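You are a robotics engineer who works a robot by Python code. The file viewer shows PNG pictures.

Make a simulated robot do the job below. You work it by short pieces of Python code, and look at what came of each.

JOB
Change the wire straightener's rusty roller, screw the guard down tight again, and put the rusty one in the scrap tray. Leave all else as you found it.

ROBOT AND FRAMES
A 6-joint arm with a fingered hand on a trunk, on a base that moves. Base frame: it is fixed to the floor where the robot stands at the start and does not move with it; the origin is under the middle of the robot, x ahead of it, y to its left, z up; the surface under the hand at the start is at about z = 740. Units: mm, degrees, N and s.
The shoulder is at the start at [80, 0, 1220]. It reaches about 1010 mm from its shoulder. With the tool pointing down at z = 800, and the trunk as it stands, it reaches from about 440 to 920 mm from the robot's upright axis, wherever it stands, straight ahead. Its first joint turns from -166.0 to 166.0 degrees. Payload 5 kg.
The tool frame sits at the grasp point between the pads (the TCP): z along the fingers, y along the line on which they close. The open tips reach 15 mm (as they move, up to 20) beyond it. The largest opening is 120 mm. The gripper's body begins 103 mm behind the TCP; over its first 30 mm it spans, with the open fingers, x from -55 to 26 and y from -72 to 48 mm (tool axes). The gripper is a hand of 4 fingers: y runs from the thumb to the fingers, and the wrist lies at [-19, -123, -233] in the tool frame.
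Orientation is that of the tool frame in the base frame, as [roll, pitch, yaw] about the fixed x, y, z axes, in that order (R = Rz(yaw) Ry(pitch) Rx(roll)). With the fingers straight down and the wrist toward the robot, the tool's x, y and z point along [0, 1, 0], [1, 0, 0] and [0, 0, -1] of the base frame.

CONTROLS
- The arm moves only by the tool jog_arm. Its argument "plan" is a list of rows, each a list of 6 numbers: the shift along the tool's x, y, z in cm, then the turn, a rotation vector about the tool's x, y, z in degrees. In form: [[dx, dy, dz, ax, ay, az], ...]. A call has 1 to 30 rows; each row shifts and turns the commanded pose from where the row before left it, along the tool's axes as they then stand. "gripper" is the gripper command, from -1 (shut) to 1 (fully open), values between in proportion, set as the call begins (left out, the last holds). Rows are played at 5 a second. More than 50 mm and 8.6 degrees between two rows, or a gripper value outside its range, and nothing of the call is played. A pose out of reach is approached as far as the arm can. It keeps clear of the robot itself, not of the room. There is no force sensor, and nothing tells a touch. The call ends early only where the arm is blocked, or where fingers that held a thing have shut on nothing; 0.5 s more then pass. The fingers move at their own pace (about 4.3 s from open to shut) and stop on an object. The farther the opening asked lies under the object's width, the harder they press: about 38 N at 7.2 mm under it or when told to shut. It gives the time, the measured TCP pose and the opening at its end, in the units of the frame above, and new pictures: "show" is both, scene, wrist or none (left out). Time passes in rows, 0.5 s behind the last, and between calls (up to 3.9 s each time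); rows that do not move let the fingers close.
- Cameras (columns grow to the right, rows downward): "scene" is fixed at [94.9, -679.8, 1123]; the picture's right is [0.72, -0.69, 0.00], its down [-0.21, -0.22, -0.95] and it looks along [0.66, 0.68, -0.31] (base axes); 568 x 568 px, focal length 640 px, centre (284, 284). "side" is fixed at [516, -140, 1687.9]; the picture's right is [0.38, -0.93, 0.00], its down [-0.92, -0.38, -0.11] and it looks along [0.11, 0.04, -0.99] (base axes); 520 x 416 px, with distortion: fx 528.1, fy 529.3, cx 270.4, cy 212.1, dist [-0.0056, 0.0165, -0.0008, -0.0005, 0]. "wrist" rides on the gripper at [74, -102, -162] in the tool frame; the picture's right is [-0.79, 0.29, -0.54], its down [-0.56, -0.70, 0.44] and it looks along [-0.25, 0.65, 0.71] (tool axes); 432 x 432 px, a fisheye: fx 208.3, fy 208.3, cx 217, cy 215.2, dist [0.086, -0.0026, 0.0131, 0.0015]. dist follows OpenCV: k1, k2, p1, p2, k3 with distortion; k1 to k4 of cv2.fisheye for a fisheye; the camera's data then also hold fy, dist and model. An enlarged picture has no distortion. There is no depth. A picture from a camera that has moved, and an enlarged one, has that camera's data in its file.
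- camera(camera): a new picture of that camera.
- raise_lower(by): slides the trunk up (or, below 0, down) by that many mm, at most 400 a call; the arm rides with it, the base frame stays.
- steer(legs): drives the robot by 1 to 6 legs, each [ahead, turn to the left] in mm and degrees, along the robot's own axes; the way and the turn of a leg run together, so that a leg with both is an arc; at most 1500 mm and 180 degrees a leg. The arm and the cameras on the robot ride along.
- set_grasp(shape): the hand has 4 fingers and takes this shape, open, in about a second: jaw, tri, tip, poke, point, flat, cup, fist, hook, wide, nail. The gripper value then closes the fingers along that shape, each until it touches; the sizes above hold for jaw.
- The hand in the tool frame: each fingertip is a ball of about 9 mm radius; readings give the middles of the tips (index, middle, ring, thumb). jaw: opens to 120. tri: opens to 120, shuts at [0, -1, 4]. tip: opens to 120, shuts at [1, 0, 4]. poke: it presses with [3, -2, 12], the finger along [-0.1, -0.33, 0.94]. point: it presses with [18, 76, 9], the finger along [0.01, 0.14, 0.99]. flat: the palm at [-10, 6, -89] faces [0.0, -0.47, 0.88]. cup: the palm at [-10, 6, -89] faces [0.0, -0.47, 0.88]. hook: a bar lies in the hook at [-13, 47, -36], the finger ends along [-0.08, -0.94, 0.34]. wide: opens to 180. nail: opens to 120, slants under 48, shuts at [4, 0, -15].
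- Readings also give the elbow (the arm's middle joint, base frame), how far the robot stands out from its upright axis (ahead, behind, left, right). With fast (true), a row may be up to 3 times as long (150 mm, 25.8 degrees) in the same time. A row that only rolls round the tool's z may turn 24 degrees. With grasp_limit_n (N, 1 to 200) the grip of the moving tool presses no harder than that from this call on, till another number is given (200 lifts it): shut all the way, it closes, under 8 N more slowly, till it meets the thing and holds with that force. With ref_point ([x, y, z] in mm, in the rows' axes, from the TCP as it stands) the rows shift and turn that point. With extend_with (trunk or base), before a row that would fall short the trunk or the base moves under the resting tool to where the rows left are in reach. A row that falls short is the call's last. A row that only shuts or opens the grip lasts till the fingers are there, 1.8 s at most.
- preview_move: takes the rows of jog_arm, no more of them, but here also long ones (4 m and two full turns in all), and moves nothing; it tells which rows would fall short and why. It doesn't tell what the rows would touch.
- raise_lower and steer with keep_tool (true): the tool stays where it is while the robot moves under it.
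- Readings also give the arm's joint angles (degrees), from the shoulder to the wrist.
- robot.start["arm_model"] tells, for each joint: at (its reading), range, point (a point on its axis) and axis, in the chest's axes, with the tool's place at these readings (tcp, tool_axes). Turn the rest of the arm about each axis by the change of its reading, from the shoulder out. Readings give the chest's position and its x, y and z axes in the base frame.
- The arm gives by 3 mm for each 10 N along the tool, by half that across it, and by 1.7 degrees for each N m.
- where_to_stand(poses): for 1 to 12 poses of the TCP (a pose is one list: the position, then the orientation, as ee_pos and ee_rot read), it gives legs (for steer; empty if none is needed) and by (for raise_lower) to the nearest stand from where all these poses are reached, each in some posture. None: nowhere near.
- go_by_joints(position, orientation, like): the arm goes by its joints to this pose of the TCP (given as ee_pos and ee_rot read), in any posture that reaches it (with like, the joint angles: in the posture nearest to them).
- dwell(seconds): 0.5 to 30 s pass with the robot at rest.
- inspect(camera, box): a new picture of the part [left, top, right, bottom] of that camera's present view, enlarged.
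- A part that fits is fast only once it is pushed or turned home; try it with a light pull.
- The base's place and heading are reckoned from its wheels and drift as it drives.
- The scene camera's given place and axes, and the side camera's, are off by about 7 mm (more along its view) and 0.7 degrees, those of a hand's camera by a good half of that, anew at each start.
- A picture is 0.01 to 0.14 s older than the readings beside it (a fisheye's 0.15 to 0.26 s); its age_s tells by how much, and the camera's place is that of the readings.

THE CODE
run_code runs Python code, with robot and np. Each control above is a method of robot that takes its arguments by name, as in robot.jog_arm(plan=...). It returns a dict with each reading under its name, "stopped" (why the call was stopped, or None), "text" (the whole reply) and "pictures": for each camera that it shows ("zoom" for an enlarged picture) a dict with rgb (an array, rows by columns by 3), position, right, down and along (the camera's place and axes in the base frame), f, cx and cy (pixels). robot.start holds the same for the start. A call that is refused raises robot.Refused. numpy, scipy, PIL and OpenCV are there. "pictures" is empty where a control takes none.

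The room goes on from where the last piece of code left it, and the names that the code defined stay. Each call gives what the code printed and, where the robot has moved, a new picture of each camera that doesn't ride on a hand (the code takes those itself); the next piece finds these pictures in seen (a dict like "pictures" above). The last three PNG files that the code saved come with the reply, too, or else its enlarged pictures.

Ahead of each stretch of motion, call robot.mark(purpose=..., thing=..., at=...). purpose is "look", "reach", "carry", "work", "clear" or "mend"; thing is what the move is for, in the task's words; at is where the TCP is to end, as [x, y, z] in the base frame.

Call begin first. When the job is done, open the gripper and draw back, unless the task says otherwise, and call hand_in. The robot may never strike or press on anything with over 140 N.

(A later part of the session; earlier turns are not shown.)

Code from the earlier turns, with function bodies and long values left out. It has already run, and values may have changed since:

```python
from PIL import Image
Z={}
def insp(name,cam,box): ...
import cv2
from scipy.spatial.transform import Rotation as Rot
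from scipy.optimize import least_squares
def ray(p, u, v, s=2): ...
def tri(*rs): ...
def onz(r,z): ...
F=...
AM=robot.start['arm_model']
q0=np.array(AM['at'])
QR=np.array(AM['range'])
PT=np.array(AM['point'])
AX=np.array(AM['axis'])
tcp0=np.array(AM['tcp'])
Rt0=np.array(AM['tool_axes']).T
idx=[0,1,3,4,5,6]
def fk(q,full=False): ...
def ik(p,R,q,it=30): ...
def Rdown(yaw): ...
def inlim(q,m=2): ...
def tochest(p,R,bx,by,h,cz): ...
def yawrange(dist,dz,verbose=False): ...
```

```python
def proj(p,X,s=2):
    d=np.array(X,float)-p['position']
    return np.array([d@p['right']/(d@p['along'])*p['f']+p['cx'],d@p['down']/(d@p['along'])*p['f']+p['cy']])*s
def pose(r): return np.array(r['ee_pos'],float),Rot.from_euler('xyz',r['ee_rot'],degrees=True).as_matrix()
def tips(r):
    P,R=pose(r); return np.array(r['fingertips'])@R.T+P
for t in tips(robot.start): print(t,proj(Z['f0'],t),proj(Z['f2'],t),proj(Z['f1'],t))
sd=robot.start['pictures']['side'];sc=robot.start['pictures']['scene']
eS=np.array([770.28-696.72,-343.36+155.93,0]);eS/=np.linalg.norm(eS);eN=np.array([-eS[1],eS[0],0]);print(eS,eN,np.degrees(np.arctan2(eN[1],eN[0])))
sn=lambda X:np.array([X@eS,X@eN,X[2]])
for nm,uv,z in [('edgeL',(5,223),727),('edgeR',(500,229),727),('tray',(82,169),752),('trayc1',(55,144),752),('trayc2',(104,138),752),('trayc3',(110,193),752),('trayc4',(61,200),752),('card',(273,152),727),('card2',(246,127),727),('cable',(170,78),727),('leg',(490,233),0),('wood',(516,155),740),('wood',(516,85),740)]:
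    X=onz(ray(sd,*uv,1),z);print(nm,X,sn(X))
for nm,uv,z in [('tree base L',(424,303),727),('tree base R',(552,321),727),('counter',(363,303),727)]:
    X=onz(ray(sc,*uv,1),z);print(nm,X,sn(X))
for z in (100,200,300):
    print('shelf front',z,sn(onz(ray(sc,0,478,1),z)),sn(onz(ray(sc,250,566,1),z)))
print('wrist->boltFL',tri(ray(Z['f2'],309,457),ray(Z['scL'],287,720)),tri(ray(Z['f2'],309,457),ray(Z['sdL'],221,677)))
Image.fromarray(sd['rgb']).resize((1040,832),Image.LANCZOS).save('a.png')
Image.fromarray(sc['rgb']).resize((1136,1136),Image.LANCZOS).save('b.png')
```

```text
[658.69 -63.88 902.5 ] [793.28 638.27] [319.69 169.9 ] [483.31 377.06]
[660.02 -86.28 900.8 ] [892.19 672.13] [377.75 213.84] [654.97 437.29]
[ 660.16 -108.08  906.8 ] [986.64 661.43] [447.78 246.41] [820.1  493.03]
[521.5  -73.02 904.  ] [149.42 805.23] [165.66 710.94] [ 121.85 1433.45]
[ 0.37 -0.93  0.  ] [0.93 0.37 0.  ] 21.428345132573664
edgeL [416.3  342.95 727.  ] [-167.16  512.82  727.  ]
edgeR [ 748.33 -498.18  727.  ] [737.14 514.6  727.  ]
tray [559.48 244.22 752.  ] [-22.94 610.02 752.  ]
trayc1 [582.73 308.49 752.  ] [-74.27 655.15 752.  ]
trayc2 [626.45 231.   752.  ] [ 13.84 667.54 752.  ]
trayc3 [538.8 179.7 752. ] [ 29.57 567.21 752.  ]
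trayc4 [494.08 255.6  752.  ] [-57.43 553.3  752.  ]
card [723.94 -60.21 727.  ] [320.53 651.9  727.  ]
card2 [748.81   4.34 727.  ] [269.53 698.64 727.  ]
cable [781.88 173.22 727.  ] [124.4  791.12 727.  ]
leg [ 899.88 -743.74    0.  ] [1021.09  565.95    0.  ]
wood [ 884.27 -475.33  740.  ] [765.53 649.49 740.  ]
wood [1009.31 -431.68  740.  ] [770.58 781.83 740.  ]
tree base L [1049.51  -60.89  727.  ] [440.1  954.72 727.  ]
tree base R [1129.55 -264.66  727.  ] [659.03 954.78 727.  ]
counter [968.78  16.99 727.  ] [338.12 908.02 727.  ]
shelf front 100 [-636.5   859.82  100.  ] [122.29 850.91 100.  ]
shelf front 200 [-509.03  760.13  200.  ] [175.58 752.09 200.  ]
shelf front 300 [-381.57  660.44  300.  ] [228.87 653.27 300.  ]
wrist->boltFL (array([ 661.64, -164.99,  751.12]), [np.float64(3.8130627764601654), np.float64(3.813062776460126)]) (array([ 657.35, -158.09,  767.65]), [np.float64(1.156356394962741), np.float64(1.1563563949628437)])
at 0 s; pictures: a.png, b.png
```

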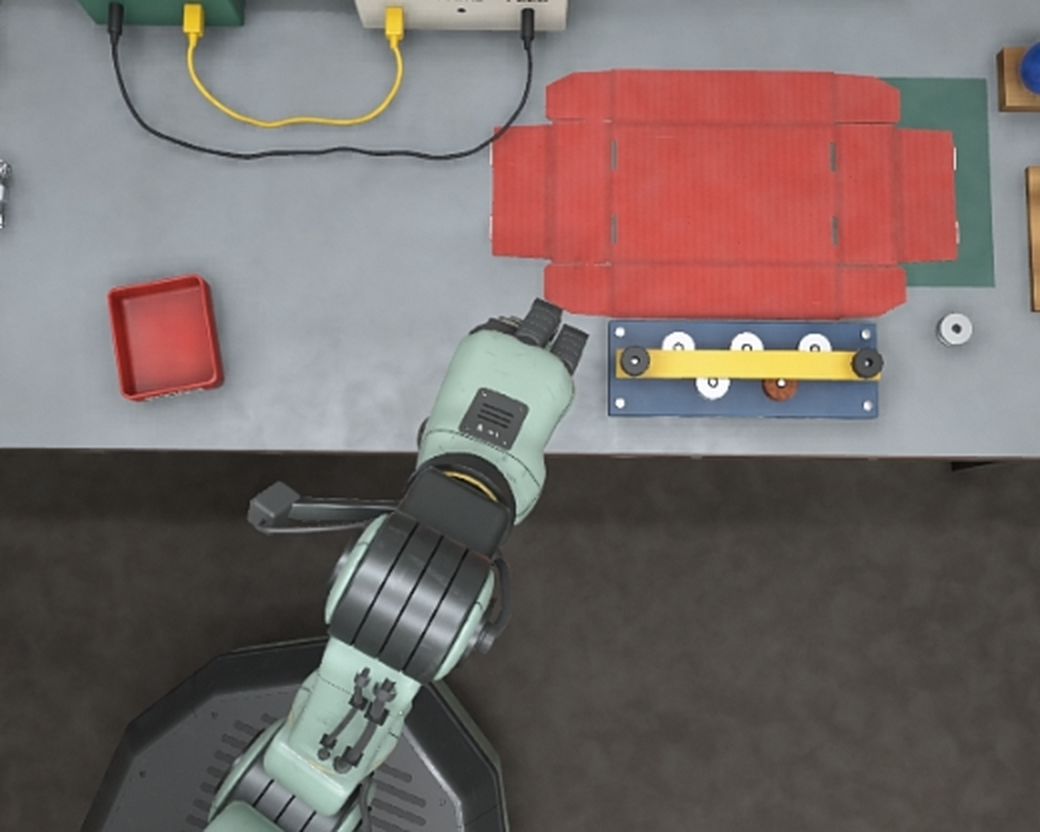

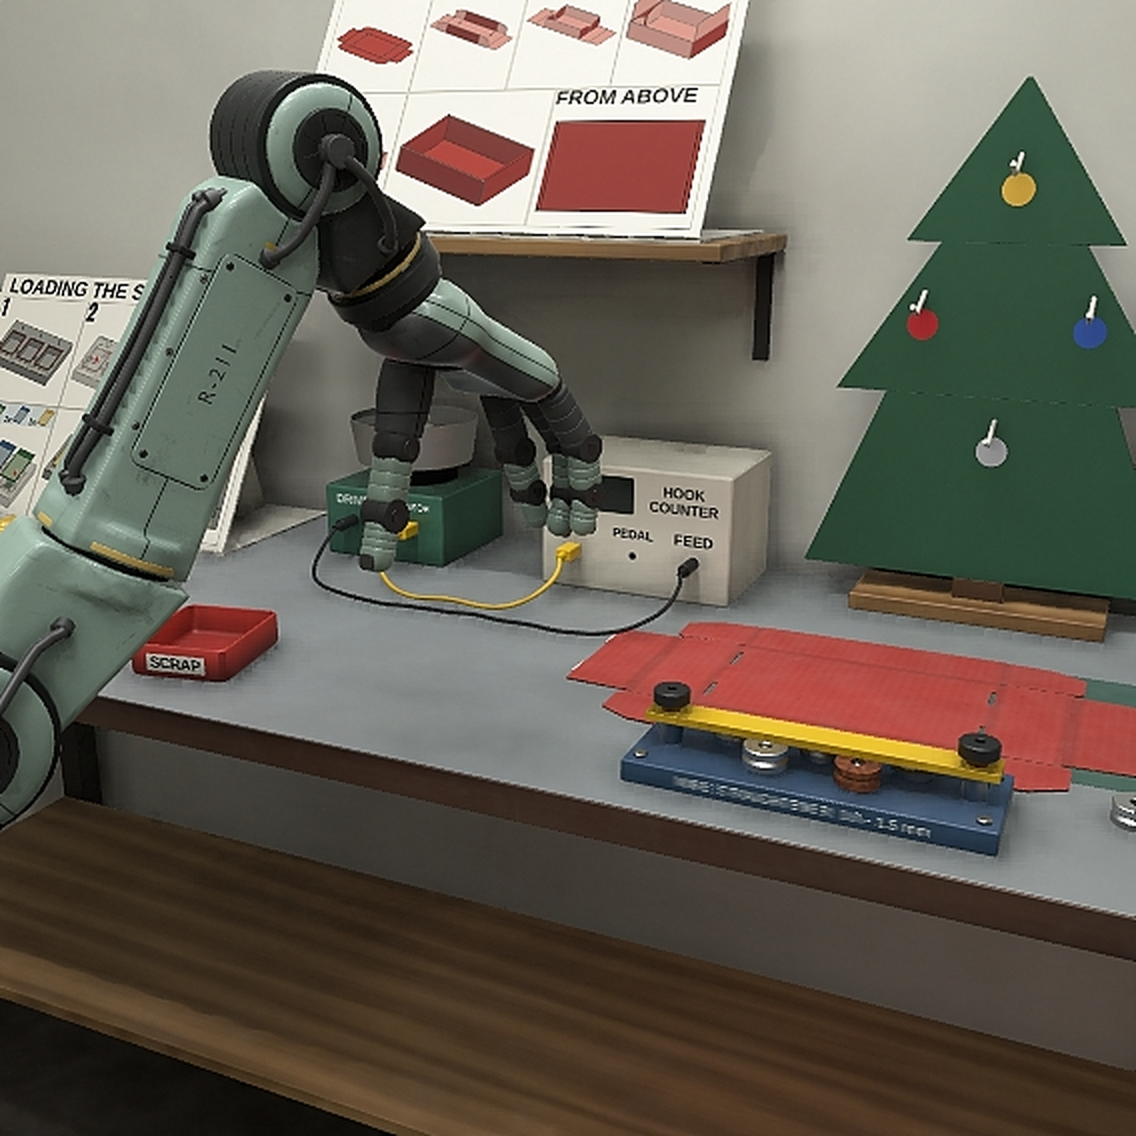

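```python
def SN(s,n,z): return eS*s+eN*n+np.array([0,0,z])
def rng(P,b,h,cz,verbose=False):
    sh=b+80*np.array([np.cos(np.radians(h)),np.sin(np.radians(h)),0])
    d=P-sh;az=np.degrees(np.arctan2(d[1],d[0]))
    return round(np.hypot(*d[:2])),round(az),yawrange(np.hypot(*d[:2]),cz-P[2],verbose)
b=SN(378,118,0);h=np.degrees(np.arctan2(b[1],b[0]));print(b,h,np.linalg.norm(b))
for cz in (1470,1485,1500):
    print(cz,[rng(SN(*p),b,h,cz) for p in [(400,591,792),(601,591,792),(694,631,752),(-23,610,756),(170,580,752)]])
rng(SN(601,591,792),b,h,1485,True)
```

```text
[ 247.94 -308.76    0.  ] -51.234893195244354 395.98989886106943
1470 [(452, 28, [-165, 170]), (472, 3, [-160, 165]), (545, -5, [-105, 85]), (669, 67, [-45, 25]), (522, 54, [-115, 95])]
1485 [(452, 28, [-160, 165]), (472, 3, [-160, 155]), (545, -5, [-95, 80]), (669, 67, [-35, 20]), (522, 54, [-110, 90])]
1500 [(452, 28, [-160, 165]), (472, 3, [-155, 135]), (545, -5, [-90, 75]), (669, 67, [-25, 5]), (522, 54, [-100, 85])]
-20 [ -3.88  -3.61   0.    91.46 -17.4  -54.56  29.78] [  92.92    0.91 -408.67]
-40 [ -9.95  -0.73   0.    88.38 -30.49 -65.19  57.42] [ 112.92    5.81 -407.51]
-60 [-13.79   4.24   0.    82.65 -36.24 -77.82  78.8 ] [ 146.67   16.41 -403.06]
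-80 [-15.24  10.53   0.    74.67 -36.82 -89.31  97.08] [ 188.41   29.59 -393.11]
-100 [-14.69  17.47   0.    64.89 -33.53 -98.23 114.52] [ 233.89   40.4  -376.63]
-120 [ -12.66   24.67    0.     53.71  -27.1  -103.8   132.14] [ 280.02   45.   -353.73]
-140 [  -9.62   31.89    0.     41.36  -18.4  -105.49  149.84] [ 324.39   41.47 -325.12]
-160 [  -5.92   39.23    0.     27.59   -8.63 -102.84  166.75] [ 365.87   29.7  -290.78]
20 [  9.43  -1.13   0.    88.83  20.84 -56.23 -36.19] [ 110.16   -4.99 -407.73]
40 [ 13.53   3.66   0.    83.35  31.85 -66.49 -61.12] [ 142.8   -15.09 -403.74]
60 [ 15.21   9.85   0.    75.58  36.59 -77.47 -80.84] [ 183.95  -28.23 -394.42]
80 [ 14.83  16.75   0.    65.96  36.91 -87.08 -98.23] [ 229.21  -39.49 -378.6 ]
100 [  12.93   23.93    0.     54.9    33.77  -94.32 -115.02] [ 275.39  -44.84 -356.32]
120 [   9.97   31.16    0.     42.67   27.81  -98.56 -131.89] [ 320.03  -42.16 -328.27]
140 [   6.32   38.46    0.     29.1    19.76  -99.09 -148.73] [ 361.74  -31.19 -294.62]
at 0 s; pictures: none, as the robot has not moved
```

```python
def show(r):
    print({k:r[k] for k in ('stopped','time_s','ee_pos','ee_rot','opening','fingertips','joint angles','chest position','robot x, y, heading') if k in r})
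robot.mark(purpose='reach',thing="wire straightener's guard: left thumb nut",at=[697,-156,830])
r=robot.raise_lower(by=250,keep_tool=True);show(r)
if not r['stopped']:
    r=robot.steer(legs=[[0,-51.1],[396,0]],keep_tool=True);show(r);print(r['text'])
```

```text
{'stopped': None, 'time_s': 4.2, 'ee_pos': [591.9, -71.9, 904.3], 'ee_rot': [180.0, 0.0, 90.1], 'opening': 119.5, 'fingertips': [[8.3, 67.6, 3.7], [-14.1, 68.9, 5.4], [-35.9, 69.0, -0.6], [-0.3, -69.6, 1.6]], 'joint angles': [13.3, 3.7, 0.0, 105.1, 8.3, -72.7, -13.2], 'chest position': [-0.5, -0.3, 1469.4], 'robot x, y, heading': [1.3, -0.5, -0.1]}
{'stopped': None, 'time_s': 20.0, 'ee_pos': [589.9, -72.2, 904.2], 'ee_rot': [-180.0, -0.1, 90.2], 'opening': 119.5, 'fingertips': [[8.3, 67.6, 3.7], [-14.1, 68.9, 5.4], [-35.9, 69.0, -0.6], [-0.3, -69.6, 1.6]], 'joint angles': [-110.3, -5.2, 0.0, 115.0, -30.6, -88.2, 53.2], 'chest position': [241.3, -313.3, 1468.3], 'robot x, y, heading': [237.6, -311.9, -52.2]}
time_s: 20.0
ee_pos: [589.9, -72.2, 904.2]
ee_rot: [-180.0, -0.1, 90.2]
opening: 119.5
shape: jaw
fingertips: [[8.3, 67.6, 3.7], [-14.1, 68.9, 5.4], [-35.9, 69.0, -0.6], [-0.3, -69.6, 1.6]]
joint angles: [-110.3, -5.2, 0.0, 115.0, -30.6, -88.2, 53.2]
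elbow: [292.6, -375.7, 1062.1]
trunk travel left (down, up): [-748.0, 92.0]
robot x, y, heading: [237.6, -311.9, -52.2]
stands out: [296.0, 296.0, 496.0, 338.0]
chest position: [241.3, -313.3, 1468.3]
chest axes: [[0.6148, -0.7887, -0.0005], [0.7887, 0.6148, 0.0], [0.0003, -0.0004, 1.0]]
at 20 s; pictures: scene, side
```

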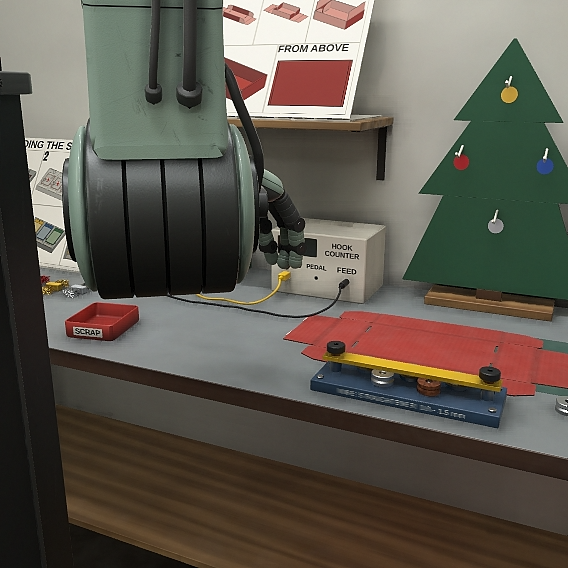

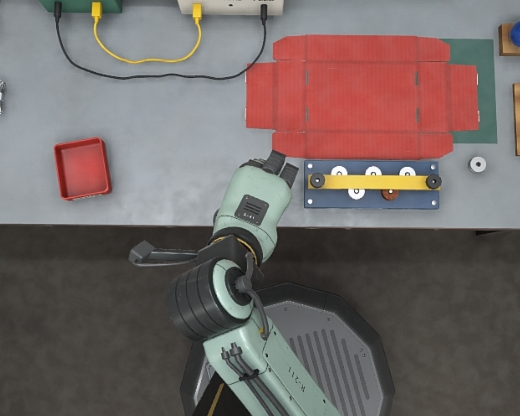

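```python
r=robot.set_grasp(shape='tri');show(r)
RD={'p1':r}
insp('p1s','scene',[240,195,320,275])
insp('p1o','side',[220,165,295,230])
insp('p1w','wrist',[160,170,280,290])
```

```text
{'stopped': None, 'time_s': 20.9, 'ee_pos': [588.3, -71.1, 905.1], 'ee_rot': [-180.0, -0.1, 90.2], 'opening': 118.4, 'fingertips': [[11.4, 68.1, 4.0], [-10.6, 69.3, 5.2], [-33.1, -7.4, -63.5], [-0.3, -69.6, 1.6]], 'joint angles': [-110.3, -5.2, 0.0, 115.0, -30.6, -88.2, 53.2], 'chest position': [240.6, -312.7, 1469.1], 'robot x, y, heading': [237.5, -311.9, -52.2]}
p1s 4541.9 312.4 631.9 (568, 568, 3)
p1o 3395.2 343.0 302.1 (417, 520, 3)
p1w 710.3 204.5 160.7 (432, 432, 3)
at 21 s; pictures: scene, side, p1s.png, p1o.png, p1w.png
```

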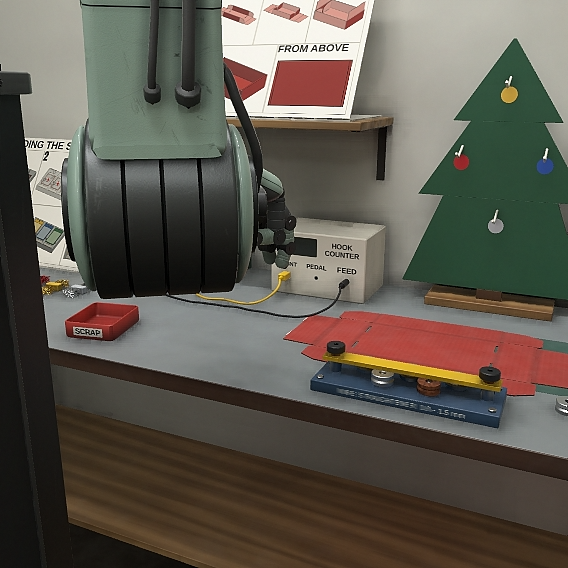

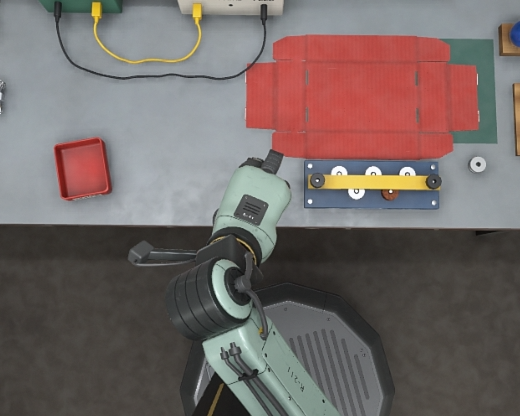

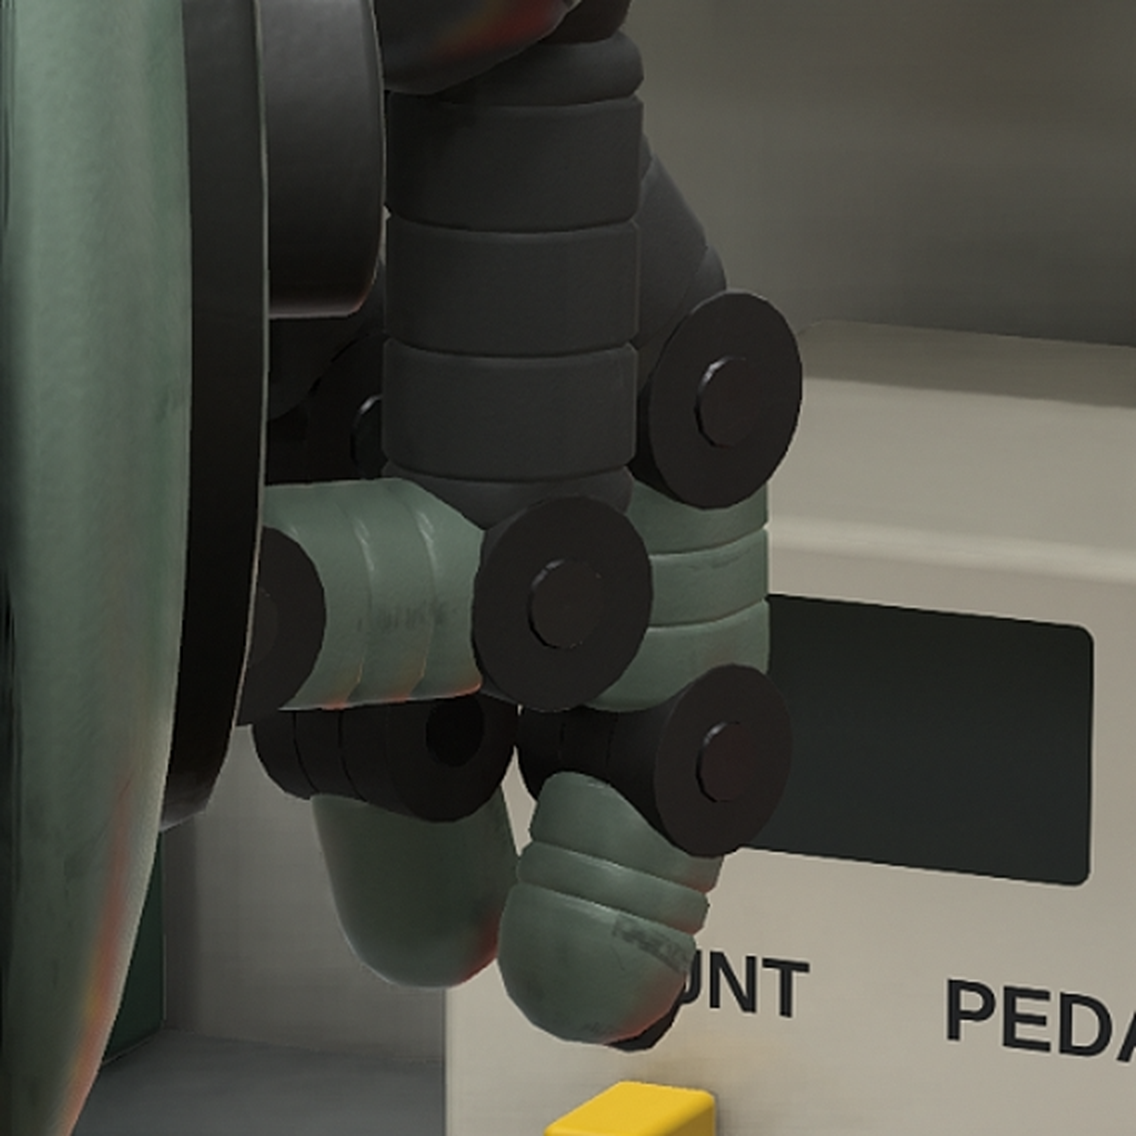

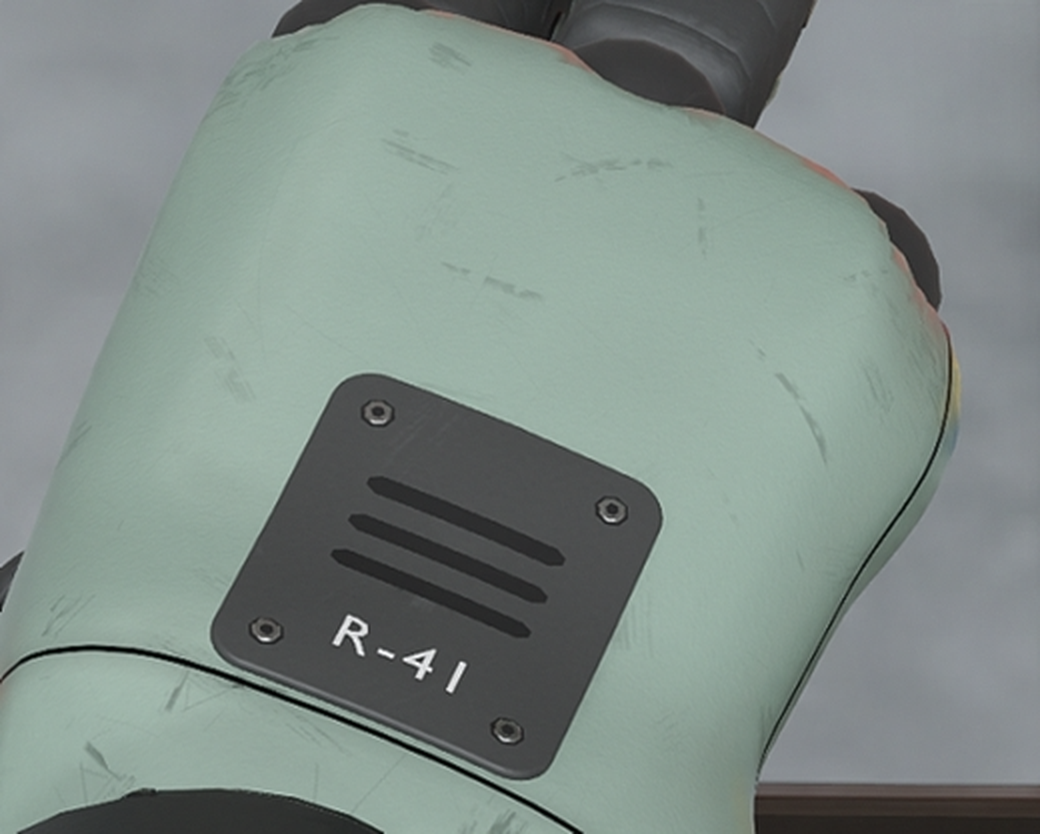

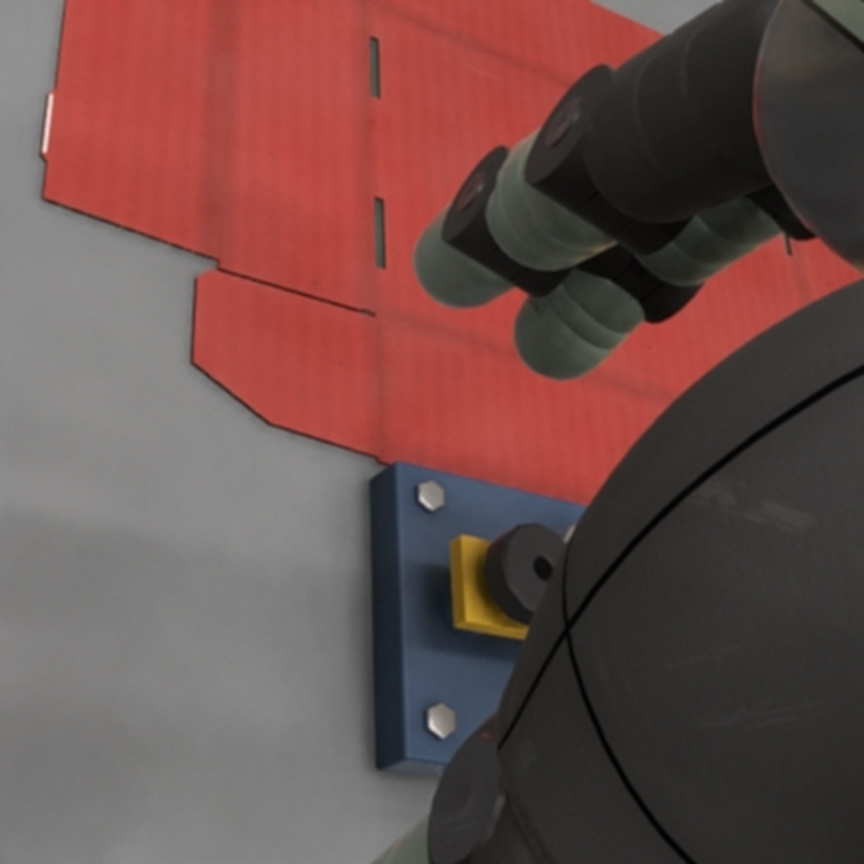

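```python
CP=np.array([589.1,-71.65,904.65]);CR=Rdown(90.2);CY=90.2
LOG=[]
def g_of(w): return float(np.clip(w/60-1,-1,1))
def play(poses,w=None,**kw):
    # poses: list of (P,yaw)
    global CP,CR,CY,last
    rows=[];P,R=CP.copy(),CR.copy()
    for p,y in poses:
        R2=Rdown(y);p=np.array(p,float)
        rows.append([round(float(v),5)+0.0 for v in np.r_[R.T@(p-P)/10,np.degrees(Rot.from_matrix(R.T@R2).as_rotvec())]])
        P,R=p,R2
    if w is not None: kw['gripper']=g_of(w)
    r=robot.jog_arm(plan=rows,**kw)
    CP,CR,CY=P,R,poses[-1][1];last=r
    e=np.array(r['ee_pos'])-CP;er=np.degrees(Rot.from_matrix(pose(r)[1]@CR.T).as_rotvec())
    LOG.append((CP.copy(),CY,e,er,r))
    print('t',r['time_s'],'cmd',CP,round(CY,1),'err',e,er,'open',r['opening'],'tips',[r['fingertips'][i] for i in (0,1,3)],'q',r['joint angles'],'cz',r['chest position'][2])
    if r['stopped']: print('STOPPED',r['stopped']);raise RuntimeError(r['text'])
    return r
def ease(n,k=2):
    v=np.array([min(1,(i+1)/(k+1),(n-i)/(k+1)) for i in range(n)]);return np.cumsum(v)/v.sum()
def line(p,y,step=35,rot=8.4,k=1,frm=None):
    P0,Y0=(CP,CY) if frm is None else frm
    p=np.array(p,float);d=np.linalg.norm(p-P0);a=abs(y-Y0);n=1
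    while True:
        t=ease(n,k);m=np.diff(np.r_[0,t]).max()
        if m*d<=step and m*a<=rot: break
        n+=1
    return [(P0+(p-P0)*u,Y0+(y-Y0)*u) for u in t]
PS={'p1':(CP.copy(),CY,RD['p1'])}
def stamp(n): PS[n]=(CP.copy(),CY,last)
def boxat(cam,X,hw):
    p=robot.start['pictures'][cam];u,v=proj(p,X,1);H,W=p['rgb'].shape[:2];hh=hw*H/W
    u=min(max(u,hw),W-hw);v=min(max(v,hh),H-hh)
    return [int(u-hw),int(v-hh),int(u-hw)+int(2*hw),int(v-hh)+int(2*hh)]
robot.mark(purpose='reach',thing="guard's left thumb nut",at=[697,-153,793])
play(line([672,-135,862],25),w=46)
stamp('p2')
insp('p2s','scene',boxat('scene',CP+[0,0,-12],45))
insp('p2o','side',boxat('side',CP+CR@[-15,-15,-140],42))
insp('p2w','wrist',[150,200,270,320])
```

```text
t 23.1 cmd [ 672. -135.  862.] 25.0 err [-0.3  0.4 -1.7] [0.31 0.04 0.  ] open 44.7 tips [[10.9, 32.2, 5.1], [-11.0, 31.9, 4.6], [0.2, -34.6, 3.9]] q [-99.7, 12.0, 0.0, 87.3, -36.2, -110.9, 103.0] cz 1469.1
p2s 4037.3 107.3 214.6 (568, 568, 3)
p2o 3270.1 76.5 453.3 (417, 520, 3)
p2w 686.3 242.3 52.0 (432, 432, 3)
at 23 s; pictures: scene, side, p2s.png, p2o.png, p2w.png
```

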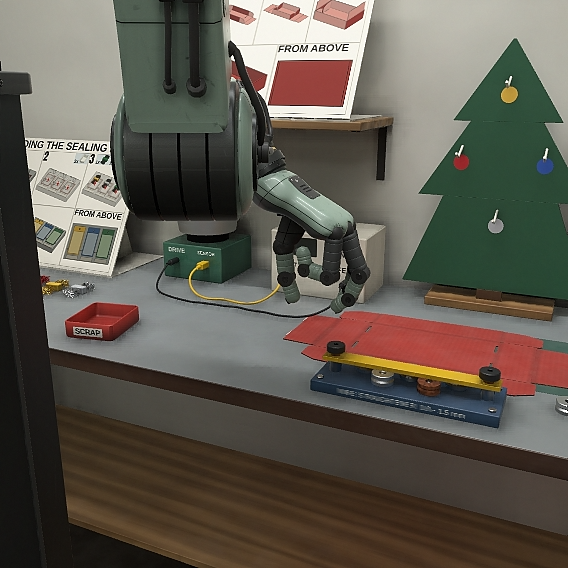

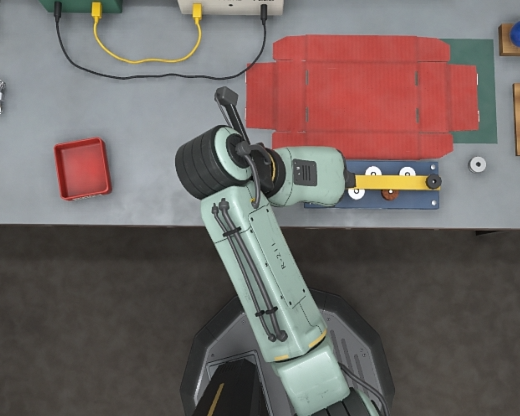

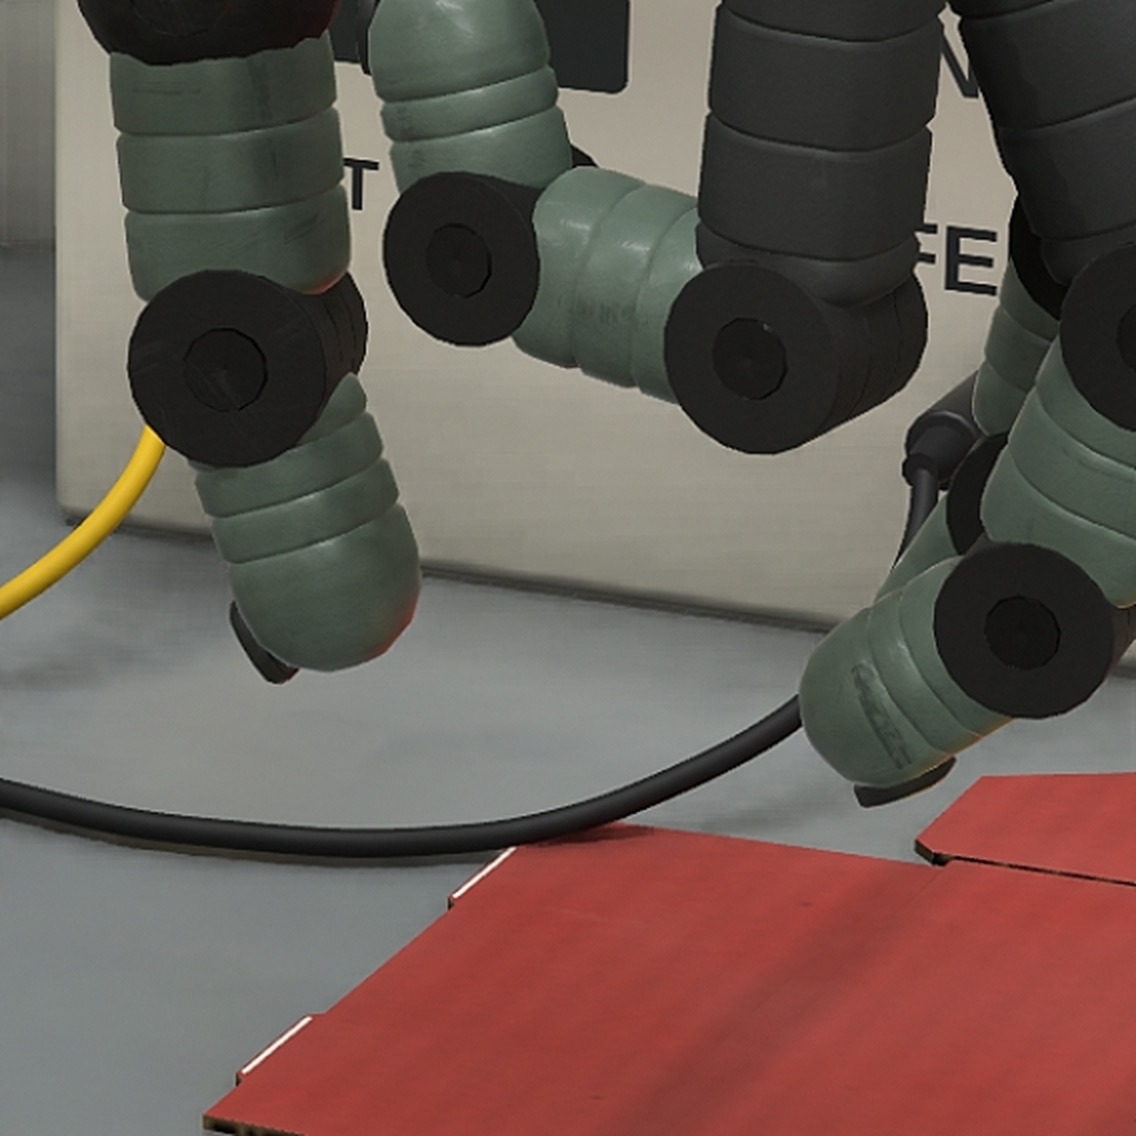

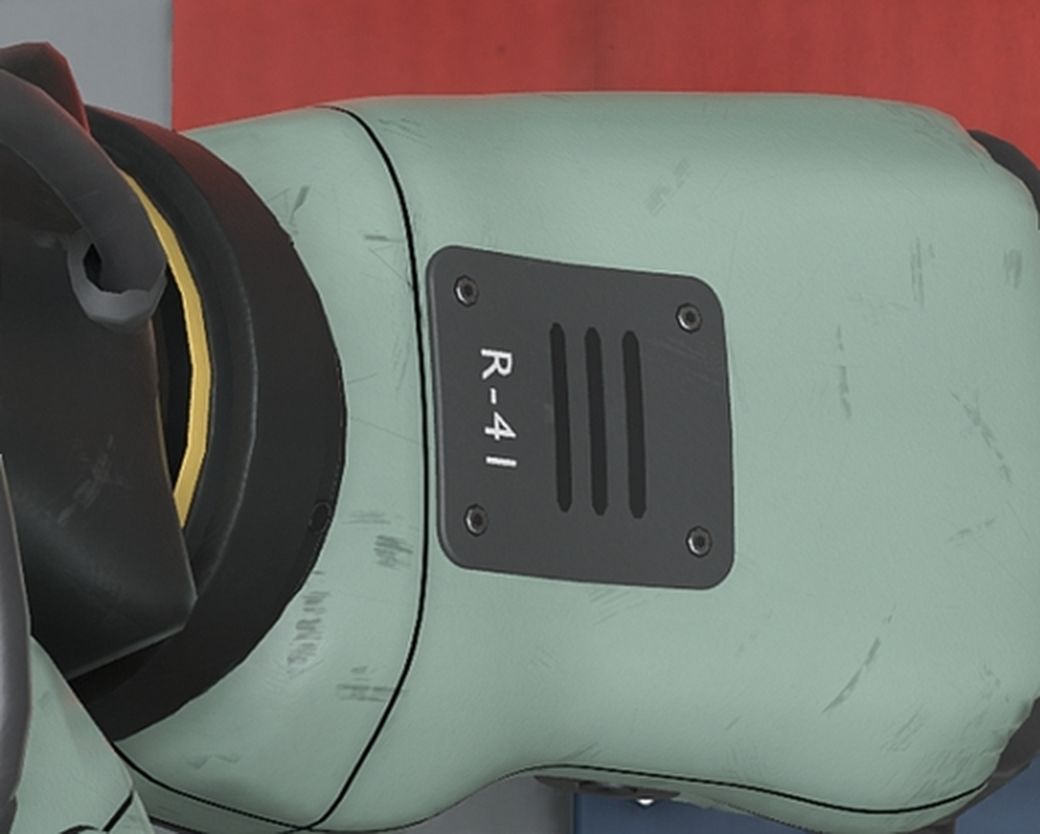

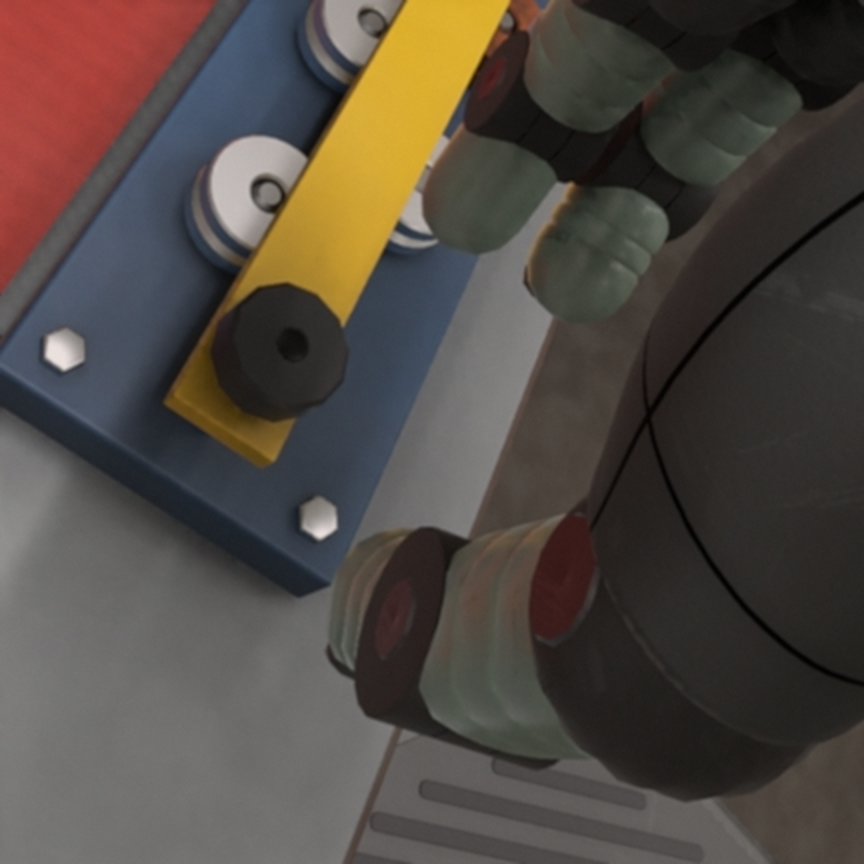

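```python
OBS=[] # (picture, cam, pose name or None, feature, u, v)
for k,(a,b) in F.items():
    if k in('bFL','bFR','bBR','new'): continue
    OBS.append((a[0],'scene',None,k,*a[1:]));OBS.append((b[0],'side',None,k,*b[1:]))
def add(pic,cam,ps,**kw):
    for k,uv in kw.items(): OBS.append((pic,cam,ps,k,*uv))
add('sdL','side',None,boltBL=(220,154),gBL=(193,289),rBL=(648,275))
add('sdM','side',None,rBM=(312,281))
add('p1w','wrist','p1',nutL=(543,567),boltFL=(441,720),boltBL=(431,495),gFL=(466,625),gBL=(460,535),T0=(463,258),T1=(562,333))
add('p2w','wrist','p2',nutL=(292,344),boltFL=(319,517),boltBL=(64,349),gFL=(274,462),gBL=(173,395),rBL=(268,192),rBM=(372,19),T0=(477,198),T1=(584,266))
add('p1o','side','p1',HA=(378,412),HB=(611,510),HC=(266,630),HD=(507,731))
add('p2o','side','p2',HA=(689,318),HB=(699,542),HC=(466,290),HD=(477,520))
add('p1s','scene','p1',T0=(425,893),T1=(595,947))
add('p2s','scene','p2',T3=(327,577),T1=(888,700))
def camR(p): return np.array([p['right'],p['down'],p['along']],float).T
def ortho(R):
    U,_,V=np.linalg.svd(R);return U@V
# nominal wrist camera in tool frame
ws=[(Z['w0'],robot.start),(Z['p1w'],PS['p1'][2]),(Z['p2w'],PS['p2'][2])]
for p,rr in ws:
    P,R=pose(rr);print(R.T@(p['position']-P),(R.T@camR(p)).T.ravel())
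P,R=pose(robot.start)
C0={'scene':(np.array(sc['position']),ortho(camR(sc))),'side':(np.array(sd['position']),ortho(camR(sd))),'wrist':(R.T@(Z['w0']['position']-P),ortho(R.T@camR(Z['w0'])))}
LEVEL=[('nutL','nutR'),('boltFL','boltFR'),('boltFL','boltBL'),('gFL','gFR'),('gFL','gBR'),('gFL','gBL'),('rust','roll'),('rust','rBL'),('rust','rBM')]
W={k:tri(ray(Z[a[0]],*a[1:]),ray(Z[b[0]],*b[1:]))[0]+[0,0,13] for k,(a,b) in F.items()}
rv=lambda v:cv2.Rodrigues(np.radians(np.array(v,float)))[0]
def BA(verbose=True):
    global CAM,DP
    names=sorted({o[3] for o in OBS if o[3][0]!='T'});pn=sorted({o[2] for o in OBS if o[2]})
    x0=np.r_[np.zeros(18+6*len(pn)),np.concatenate([W.get(k,np.array([-15,-15,-145.]) if k[0]=='H' else np.array([720,-220,770.])) for k in names])]
    def unpack(x):
        cam={c:(C0[c][0]+x[6*i:6*i+3],rv(x[6*i+3:6*i+6])@C0[c][1]) for i,c in enumerate(('scene','side','wrist'))}
        ps={n:(PS[n][0]+x[18+6*i:21+6*i],rv(x[21+6*i:24+6*i])@Rdown(PS[n][1])) for i,n in enumerate(pn)}
        o=18+6*len(pn);pts={k:x[o+3*i:o+3*i+3] for i,k in enumerate(names)}
        return cam,ps,pts
    def res(x,pr=False):
        cam,ps,pts=unpack(x);out=[]
        for pic,c,n,k,u,v in OBS:
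            if k[0]=='T': X=ps[n][0]+ps[n][1]@np.array(PS[n][2]['fingertips'][int(k[1])])
            elif k[0]=='H': X=ps[n][0]+ps[n][1]@pts[k]
            else: X=pts[k]
            o,Rc=cam[c]
            if c=='wrist': o=ps[n][0]+ps[n][1]@o;Rc=ps[n][1]@Rc
            d=Rc.T@(X-o);p=Z[pic]
            e=np.array([d[0]/d[2]-(u/2-p['cx'])/p['f'],d[1]/d[2]-(v/2-p['cy'])/p['f']])*d[2]
            if pr and np.linalg.norm(e)>0.5: print('  res',pic,k,e)
            out+=list(e/(0.5 if k[0]=='T' else 0.3 if (k[0]=='g' or c=='wrist') else 0.15))
        for i,(sp,sr) in enumerate(((7,.7),(7,.7),(4,.4))): out+=list(x[6*i:6*i+3]/sp)+list(x[6*i+3:6*i+6]/sr)
        for i in range(len(pn)): out+=list(x[18+6*i:21+6*i]/0.5)+list(x[21+6*i:24+6*i]/0.15)
        for a,b in LEVEL:
            if a in pts and b in pts: out.append((pts[a][2]-pts[b][2])/0.2)
        return np.array(out)
    s=least_squares(res,x0,loss='soft_l1',f_scale=2);CAM,DP,pts=unpack(s.x);W.update(pts)
    cov=np.linalg.pinv(s.jac.T@s.jac);sdv=np.sqrt(np.diag(cov));o=18+6*len(pn)
    if verbose:
        res(s.x,True);print('cost',s.cost);print(s.x[:18].reshape(3,6))
        for i,n in enumerate(pn): print(n,s.x[18+6*i:24+6*i])
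        for i,k in enumerate(names): print(k,pts[k],'+-',sdv[o+3*i:o+3*i+3])
BA()
```

```text
[  73.38 -102.47 -160.4 ] [-0.79  0.29 -0.54 -0.56 -0.7   0.44 -0.26  0.65  0.71]
[  73.24 -101.25 -161.77] [-0.79  0.29 -0.54 -0.56 -0.7   0.45 -0.25  0.65  0.71]
[  73.59 -100.08 -163.45] [-0.79  0.29 -0.54 -0.56 -0.7   0.44 -0.25  0.65  0.71]
  res p1w gFL [-0.1  -0.61]
  res p1w T1 [-0.54 -1.  ]
  res p2w T0 [ 0.28 -0.43]
  res p2s T3 [-1.16  0.14]
cost 18.630657125276162
[[-6.47 -4.58  2.68  0.23 -0.87  0.47]
 [ 0.2   3.33 -3.34 -0.31  0.02  0.9 ]
 [ 2.35  0.09 -1.36  0.3  -0.33 -0.3 ]]
p1 [ 0.17  0.11  0.51  0.03 -0.13 -0.03]
p2 [-0.14 -0.11 -0.51  0.12  0.18  0.01]
HA [  -6.64   -1.26 -152.53] +- [ 2.18  1.04 13.93]
HB [ -30.18   -1.14 -151.72] +- [ 1.68  1.   13.87]
HC [  -6.94  -25.57 -171.63] +- [ 2.37  0.84 14.64]
HD [ -30.44  -25.37 -170.81] +- [ 1.84  0.81 14.57]
boltBL [ 718.47 -132.17  758.63] +- [0.71 0.62 0.9 ]
boltFL [ 659.38 -156.97  758.62] +- [0.59 0.57 0.88]
boltFR [ 744.05 -359.88  758.6 ] +- [1.25 1.32 0.89]
gBL [ 698.01 -135.51  778.51] +- [0.62 0.58 0.83]
gBR [ 786.47 -347.8   778.56] +- [1.32 1.37 0.84]
gFL [ 675.84 -144.91  778.54] +- [0.59 0.56 0.82]
gFR [ 764.63 -356.73  778.54] +- [1.3  1.36 0.83]
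nutL [ 692.92 -153.78  793.73] +- [0.58 0.54 0.76]
nutR [ 769.85 -338.37  793.79] +- [1.22 1.27 0.77]
rBL [ 722.21 -184.97  771.77] +- [0.7  0.65 0.86]
rBM [ 745.17 -240.39  771.76] +- [0.85 0.85 0.87]
roll [ 705.93 -224.12  771.66] +- [0.73 0.72 0.84]
rust [ 729.04 -279.61  771.76] +- [0.93 0.95 0.84]
at 23 s; pictures: none, as the robot has not moved
```

```python
CH=np.array([240.9,-313.0,1468.9]);HD=-52.1
def qpath(poses,every=1,q=None):
    q=np.array(last['joint angles']) if q is None else q
    for i,(p,y) in enumerate(poses):
        q,ok=ik(*tochest(p,Rdown(y),CH[0],CH[1],HD,CH[2]),q)
        if i%every==0 or i==len(poses)-1 or not(ok and inlim(q,1)): print(np.array(p),round(y),q,ok and inlim(q,1))
    return q
NL=W['nutL'].copy()
pa=line([NL[0],NL[1],818],-34);q=qpath(pa,2)
q=qpath([(np.r_[NL[:2],795],y) for y in np.arange(-34,290,24)],1,q)
for rows in ([[0,0,-0.01,0,0,-20]],[[0,0,0,0,0,-23.9]]):
    try: print(robot.preview_move(plan=rows)['text'])
    except Exception as e: print(e)
```

```text
[ 673.31 -136.17  859.25] 21 [ -99.41   13.23    0.     85.05  -35.7  -112.09  106.29] True
[ 675.92 -138.52  853.75] 14 [ -98.33   15.45    0.     81.    -33.87 -114.16  113.  ] False
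[ 678.54 -140.87  848.25] 7 [ -97.1    17.68    0.     76.87  -31.58 -115.86  119.82] False
[ 681.15 -143.22  842.75] -1 [ -95.74   19.88    0.     72.65  -28.85 -117.15  126.74] False
[ 683.77 -145.57  837.25] -8 [ -94.26   22.06    0.     68.38  -25.77 -118.    133.73] False
[ 686.38 -147.91  831.75] -16 [ -92.69   24.22    0.     64.06  -22.38 -118.39  140.75] False
[ 689.   -150.26  826.25] -23 [ -91.04   26.33    0.     59.7   -18.78 -118.31  147.72] False
[ 691.61 -152.61  820.75] -30 [ -89.32   28.4     0.     55.33  -15.05 -117.74  154.59] False
[ 692.92 -153.78  818.  ] -34 [ -88.44   29.41    0.     53.14  -13.16 -117.28  157.96] False
[ 692.92 -153.78  795.  ] -34 [ -88.44   30.9     0.     46.55  -12.63 -112.31  159.21] True
[ 692.92 -153.78  795.  ] -10 [ -92.66   24.2     0.     57.81  -24.06 -110.44  137.84] True
[ 692.92 -153.78  795.  ] 14 [ -95.66   16.47    0.     69.65  -32.64 -104.01  116.57] True
[ 692.92 -153.78  795.  ] 38 [-96.67   8.53   0.    80.54 -36.77 -93.21  95.82] True
[ 692.92 -153.78  795.  ] 62 [-94.77   1.26   0.    89.38 -35.33 -79.03  73.98] True
[ 692.92 -153.78  795.  ] 86 [-89.27  -4.1    0.    95.2  -26.13 -64.04  47.06] True
[ 692.92 -153.78  795.  ] 110 [-80.95  -6.11   0.    97.22  -6.52 -54.61  10.88] True
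[ 692.92 -153.78  795.  ] 134 [-72.63  -4.07   0.    95.16  16.5  -57.54 -28.14] True
[ 692.92 -153.78  795.  ] 158 [-67.17   1.31   0.    89.32  30.9  -69.27 -58.54] True
[ 692.92 -153.78  795.  ] 182 [-65.29   8.59   0.    80.47  36.55 -82.53 -81.58] True
[ 692.92 -153.78  795.  ] 206 [ -66.32   16.53    0.     69.56   36.2   -93.9  -101.77] True
[ 692.92 -153.78  795.  ] 230 [ -69.33   24.26    0.     57.71   31.19 -102.18 -121.58] True
[ 692.92 -153.78  795.  ] 254 [ -73.57   30.95    0.     46.46   22.52 -106.98 -141.62] True
[ 692.92 -153.78  795.  ] 278 [ -78.46   35.27    0.     38.7    11.59 -109.17 -161.3 ] True
every row is in reach
fingertips at the last pose, as now bent (base frame): [[702.0, -150.0, 858.0], [687.0, -166.0, 858.0], [643.0, -153.0, 928.0], [648.0, -111.0, 859.0]]
every row is in reach
fingertips at the last pose, as now bent (base frame): [[703.0, -148.0, 858.0], [689.0, -164.0, 858.0], [644.0, -155.0, 928.0], [646.0, -113.0, 859.0]]
at 23 s; pictures: scene, side
```

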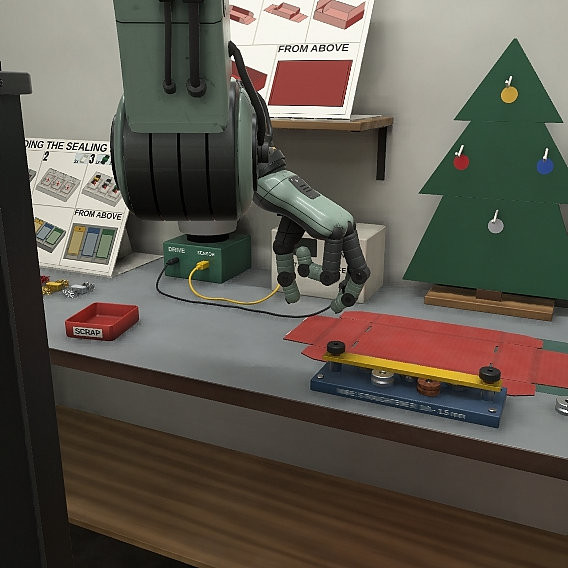

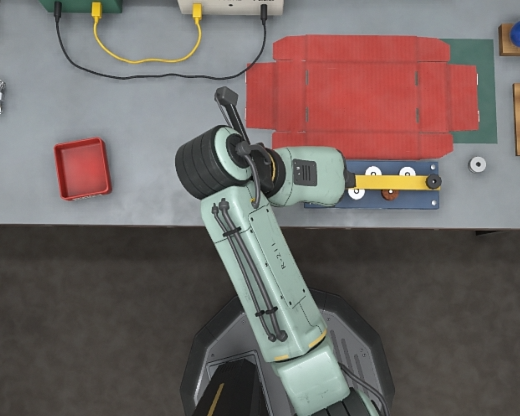

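```python
from scipy.interpolate import PchipInterpolator
def path(wps,step=35,rot=8.4,k=1):
    # smooth path through waypoints [(P,yaw),...] from the commanded pose
    A=np.array([np.r_[CP,CY]]+[np.r_[p,y] for p,y in wps],float)
    d=np.diff(A,axis=0);c=np.maximum(np.linalg.norm(d[:,:3],axis=1)/step,np.abs(d[:,3])/rot)
    t=np.r_[0,np.cumsum(c)];f=PchipInterpolator(t,A);B=f(np.linspace(0,t[-1],600))
    d=np.diff(B,axis=0);c=np.r_[0,np.cumsum(np.maximum(np.linalg.norm(d[:,:3],axis=1)/step,np.abs(d[:,3])/rot)+1e-9)]
    n=1
    while np.diff(np.r_[0,ease(n,k)]).max()*c[-1]>1: n+=1
    out=np.array([np.interp(ease(n,k)*c[-1],c,B[:,j]) for j in range(4)]).T;out[-1]=A[-1]
    return [(o[:3],o[3]) for o in out]
pa=path([([NL[0],NL[1],815],4),([NL[0],NL[1],797],-34)],step=25);qpath(pa)
play(pa)
stamp('p3')
insp('p3s','scene',boxat('scene',CP+[0,0,-12],40))
insp('p3o','side',boxat('side',CP+CR@[-15,-15,-160],42))
insp('p3w','wrist',[160,205,260,305])
```

```text
[ 676.51 -139.05  852.61] 22 [ -98.92   13.09    0.     84.13  -35.62 -110.7   106.17] True
[ 685.64 -147.24  833.94] 15 [ -96.88   15.36    0.     77.81  -33.72 -110.14  112.89] True
[ 692.12 -153.07  818.83] 7 [ -95.11   18.02    0.     71.41  -31.34 -110.08  120.18] True
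[ 692.92 -153.78  811.61] 0 [ -94.07   20.55    0.     66.38  -28.55 -111.15  127.5 ] True
[ 692.92 -153.78  806.25] -8 [ -93.01   23.02    0.     61.63  -25.4  -112.03  134.78] True
[ 692.92 -153.78  801.93] -15 [ -91.83   25.42    0.     57.02  -21.96 -112.54  141.96] True
[ 692.92 -153.78  798.85] -23 [ -90.53   27.71    0.     52.7   -18.33 -112.75  148.97] True
[ 692.92 -153.78  797.21] -30 [ -89.16   29.8     0.     48.85  -14.58 -112.78  155.78] True
[ 692.92 -153.78  797.  ] -34 [ -88.44   30.74    0.     47.18  -12.67 -112.77  159.1 ] True
t 25.4 cmd [ 692.92 -153.78  797.  ] -34.0 err [0.28 0.08 1.7 ] [ 0.19  0.11 -0.1 ] open 44.6 tips [[10.9, 32.2, 5.1], [-11.0, 31.9, 4.6], [0.2, -34.6, 3.9]] q [-88.3, 30.9, 0.0, 47.1, -12.5, -113.0, 159.1] cz 1469.1
p3s 4541.9 -56.8 -120.7 (568, 568, 3)
p3o 3266.9 2.5 551.8 (417, 520, 3)
p3w 843.9 246.9 42.4 (432, 432, 3)
at 25 s; pictures: scene, side, p3s.png, p3o.png, p3w.png
```

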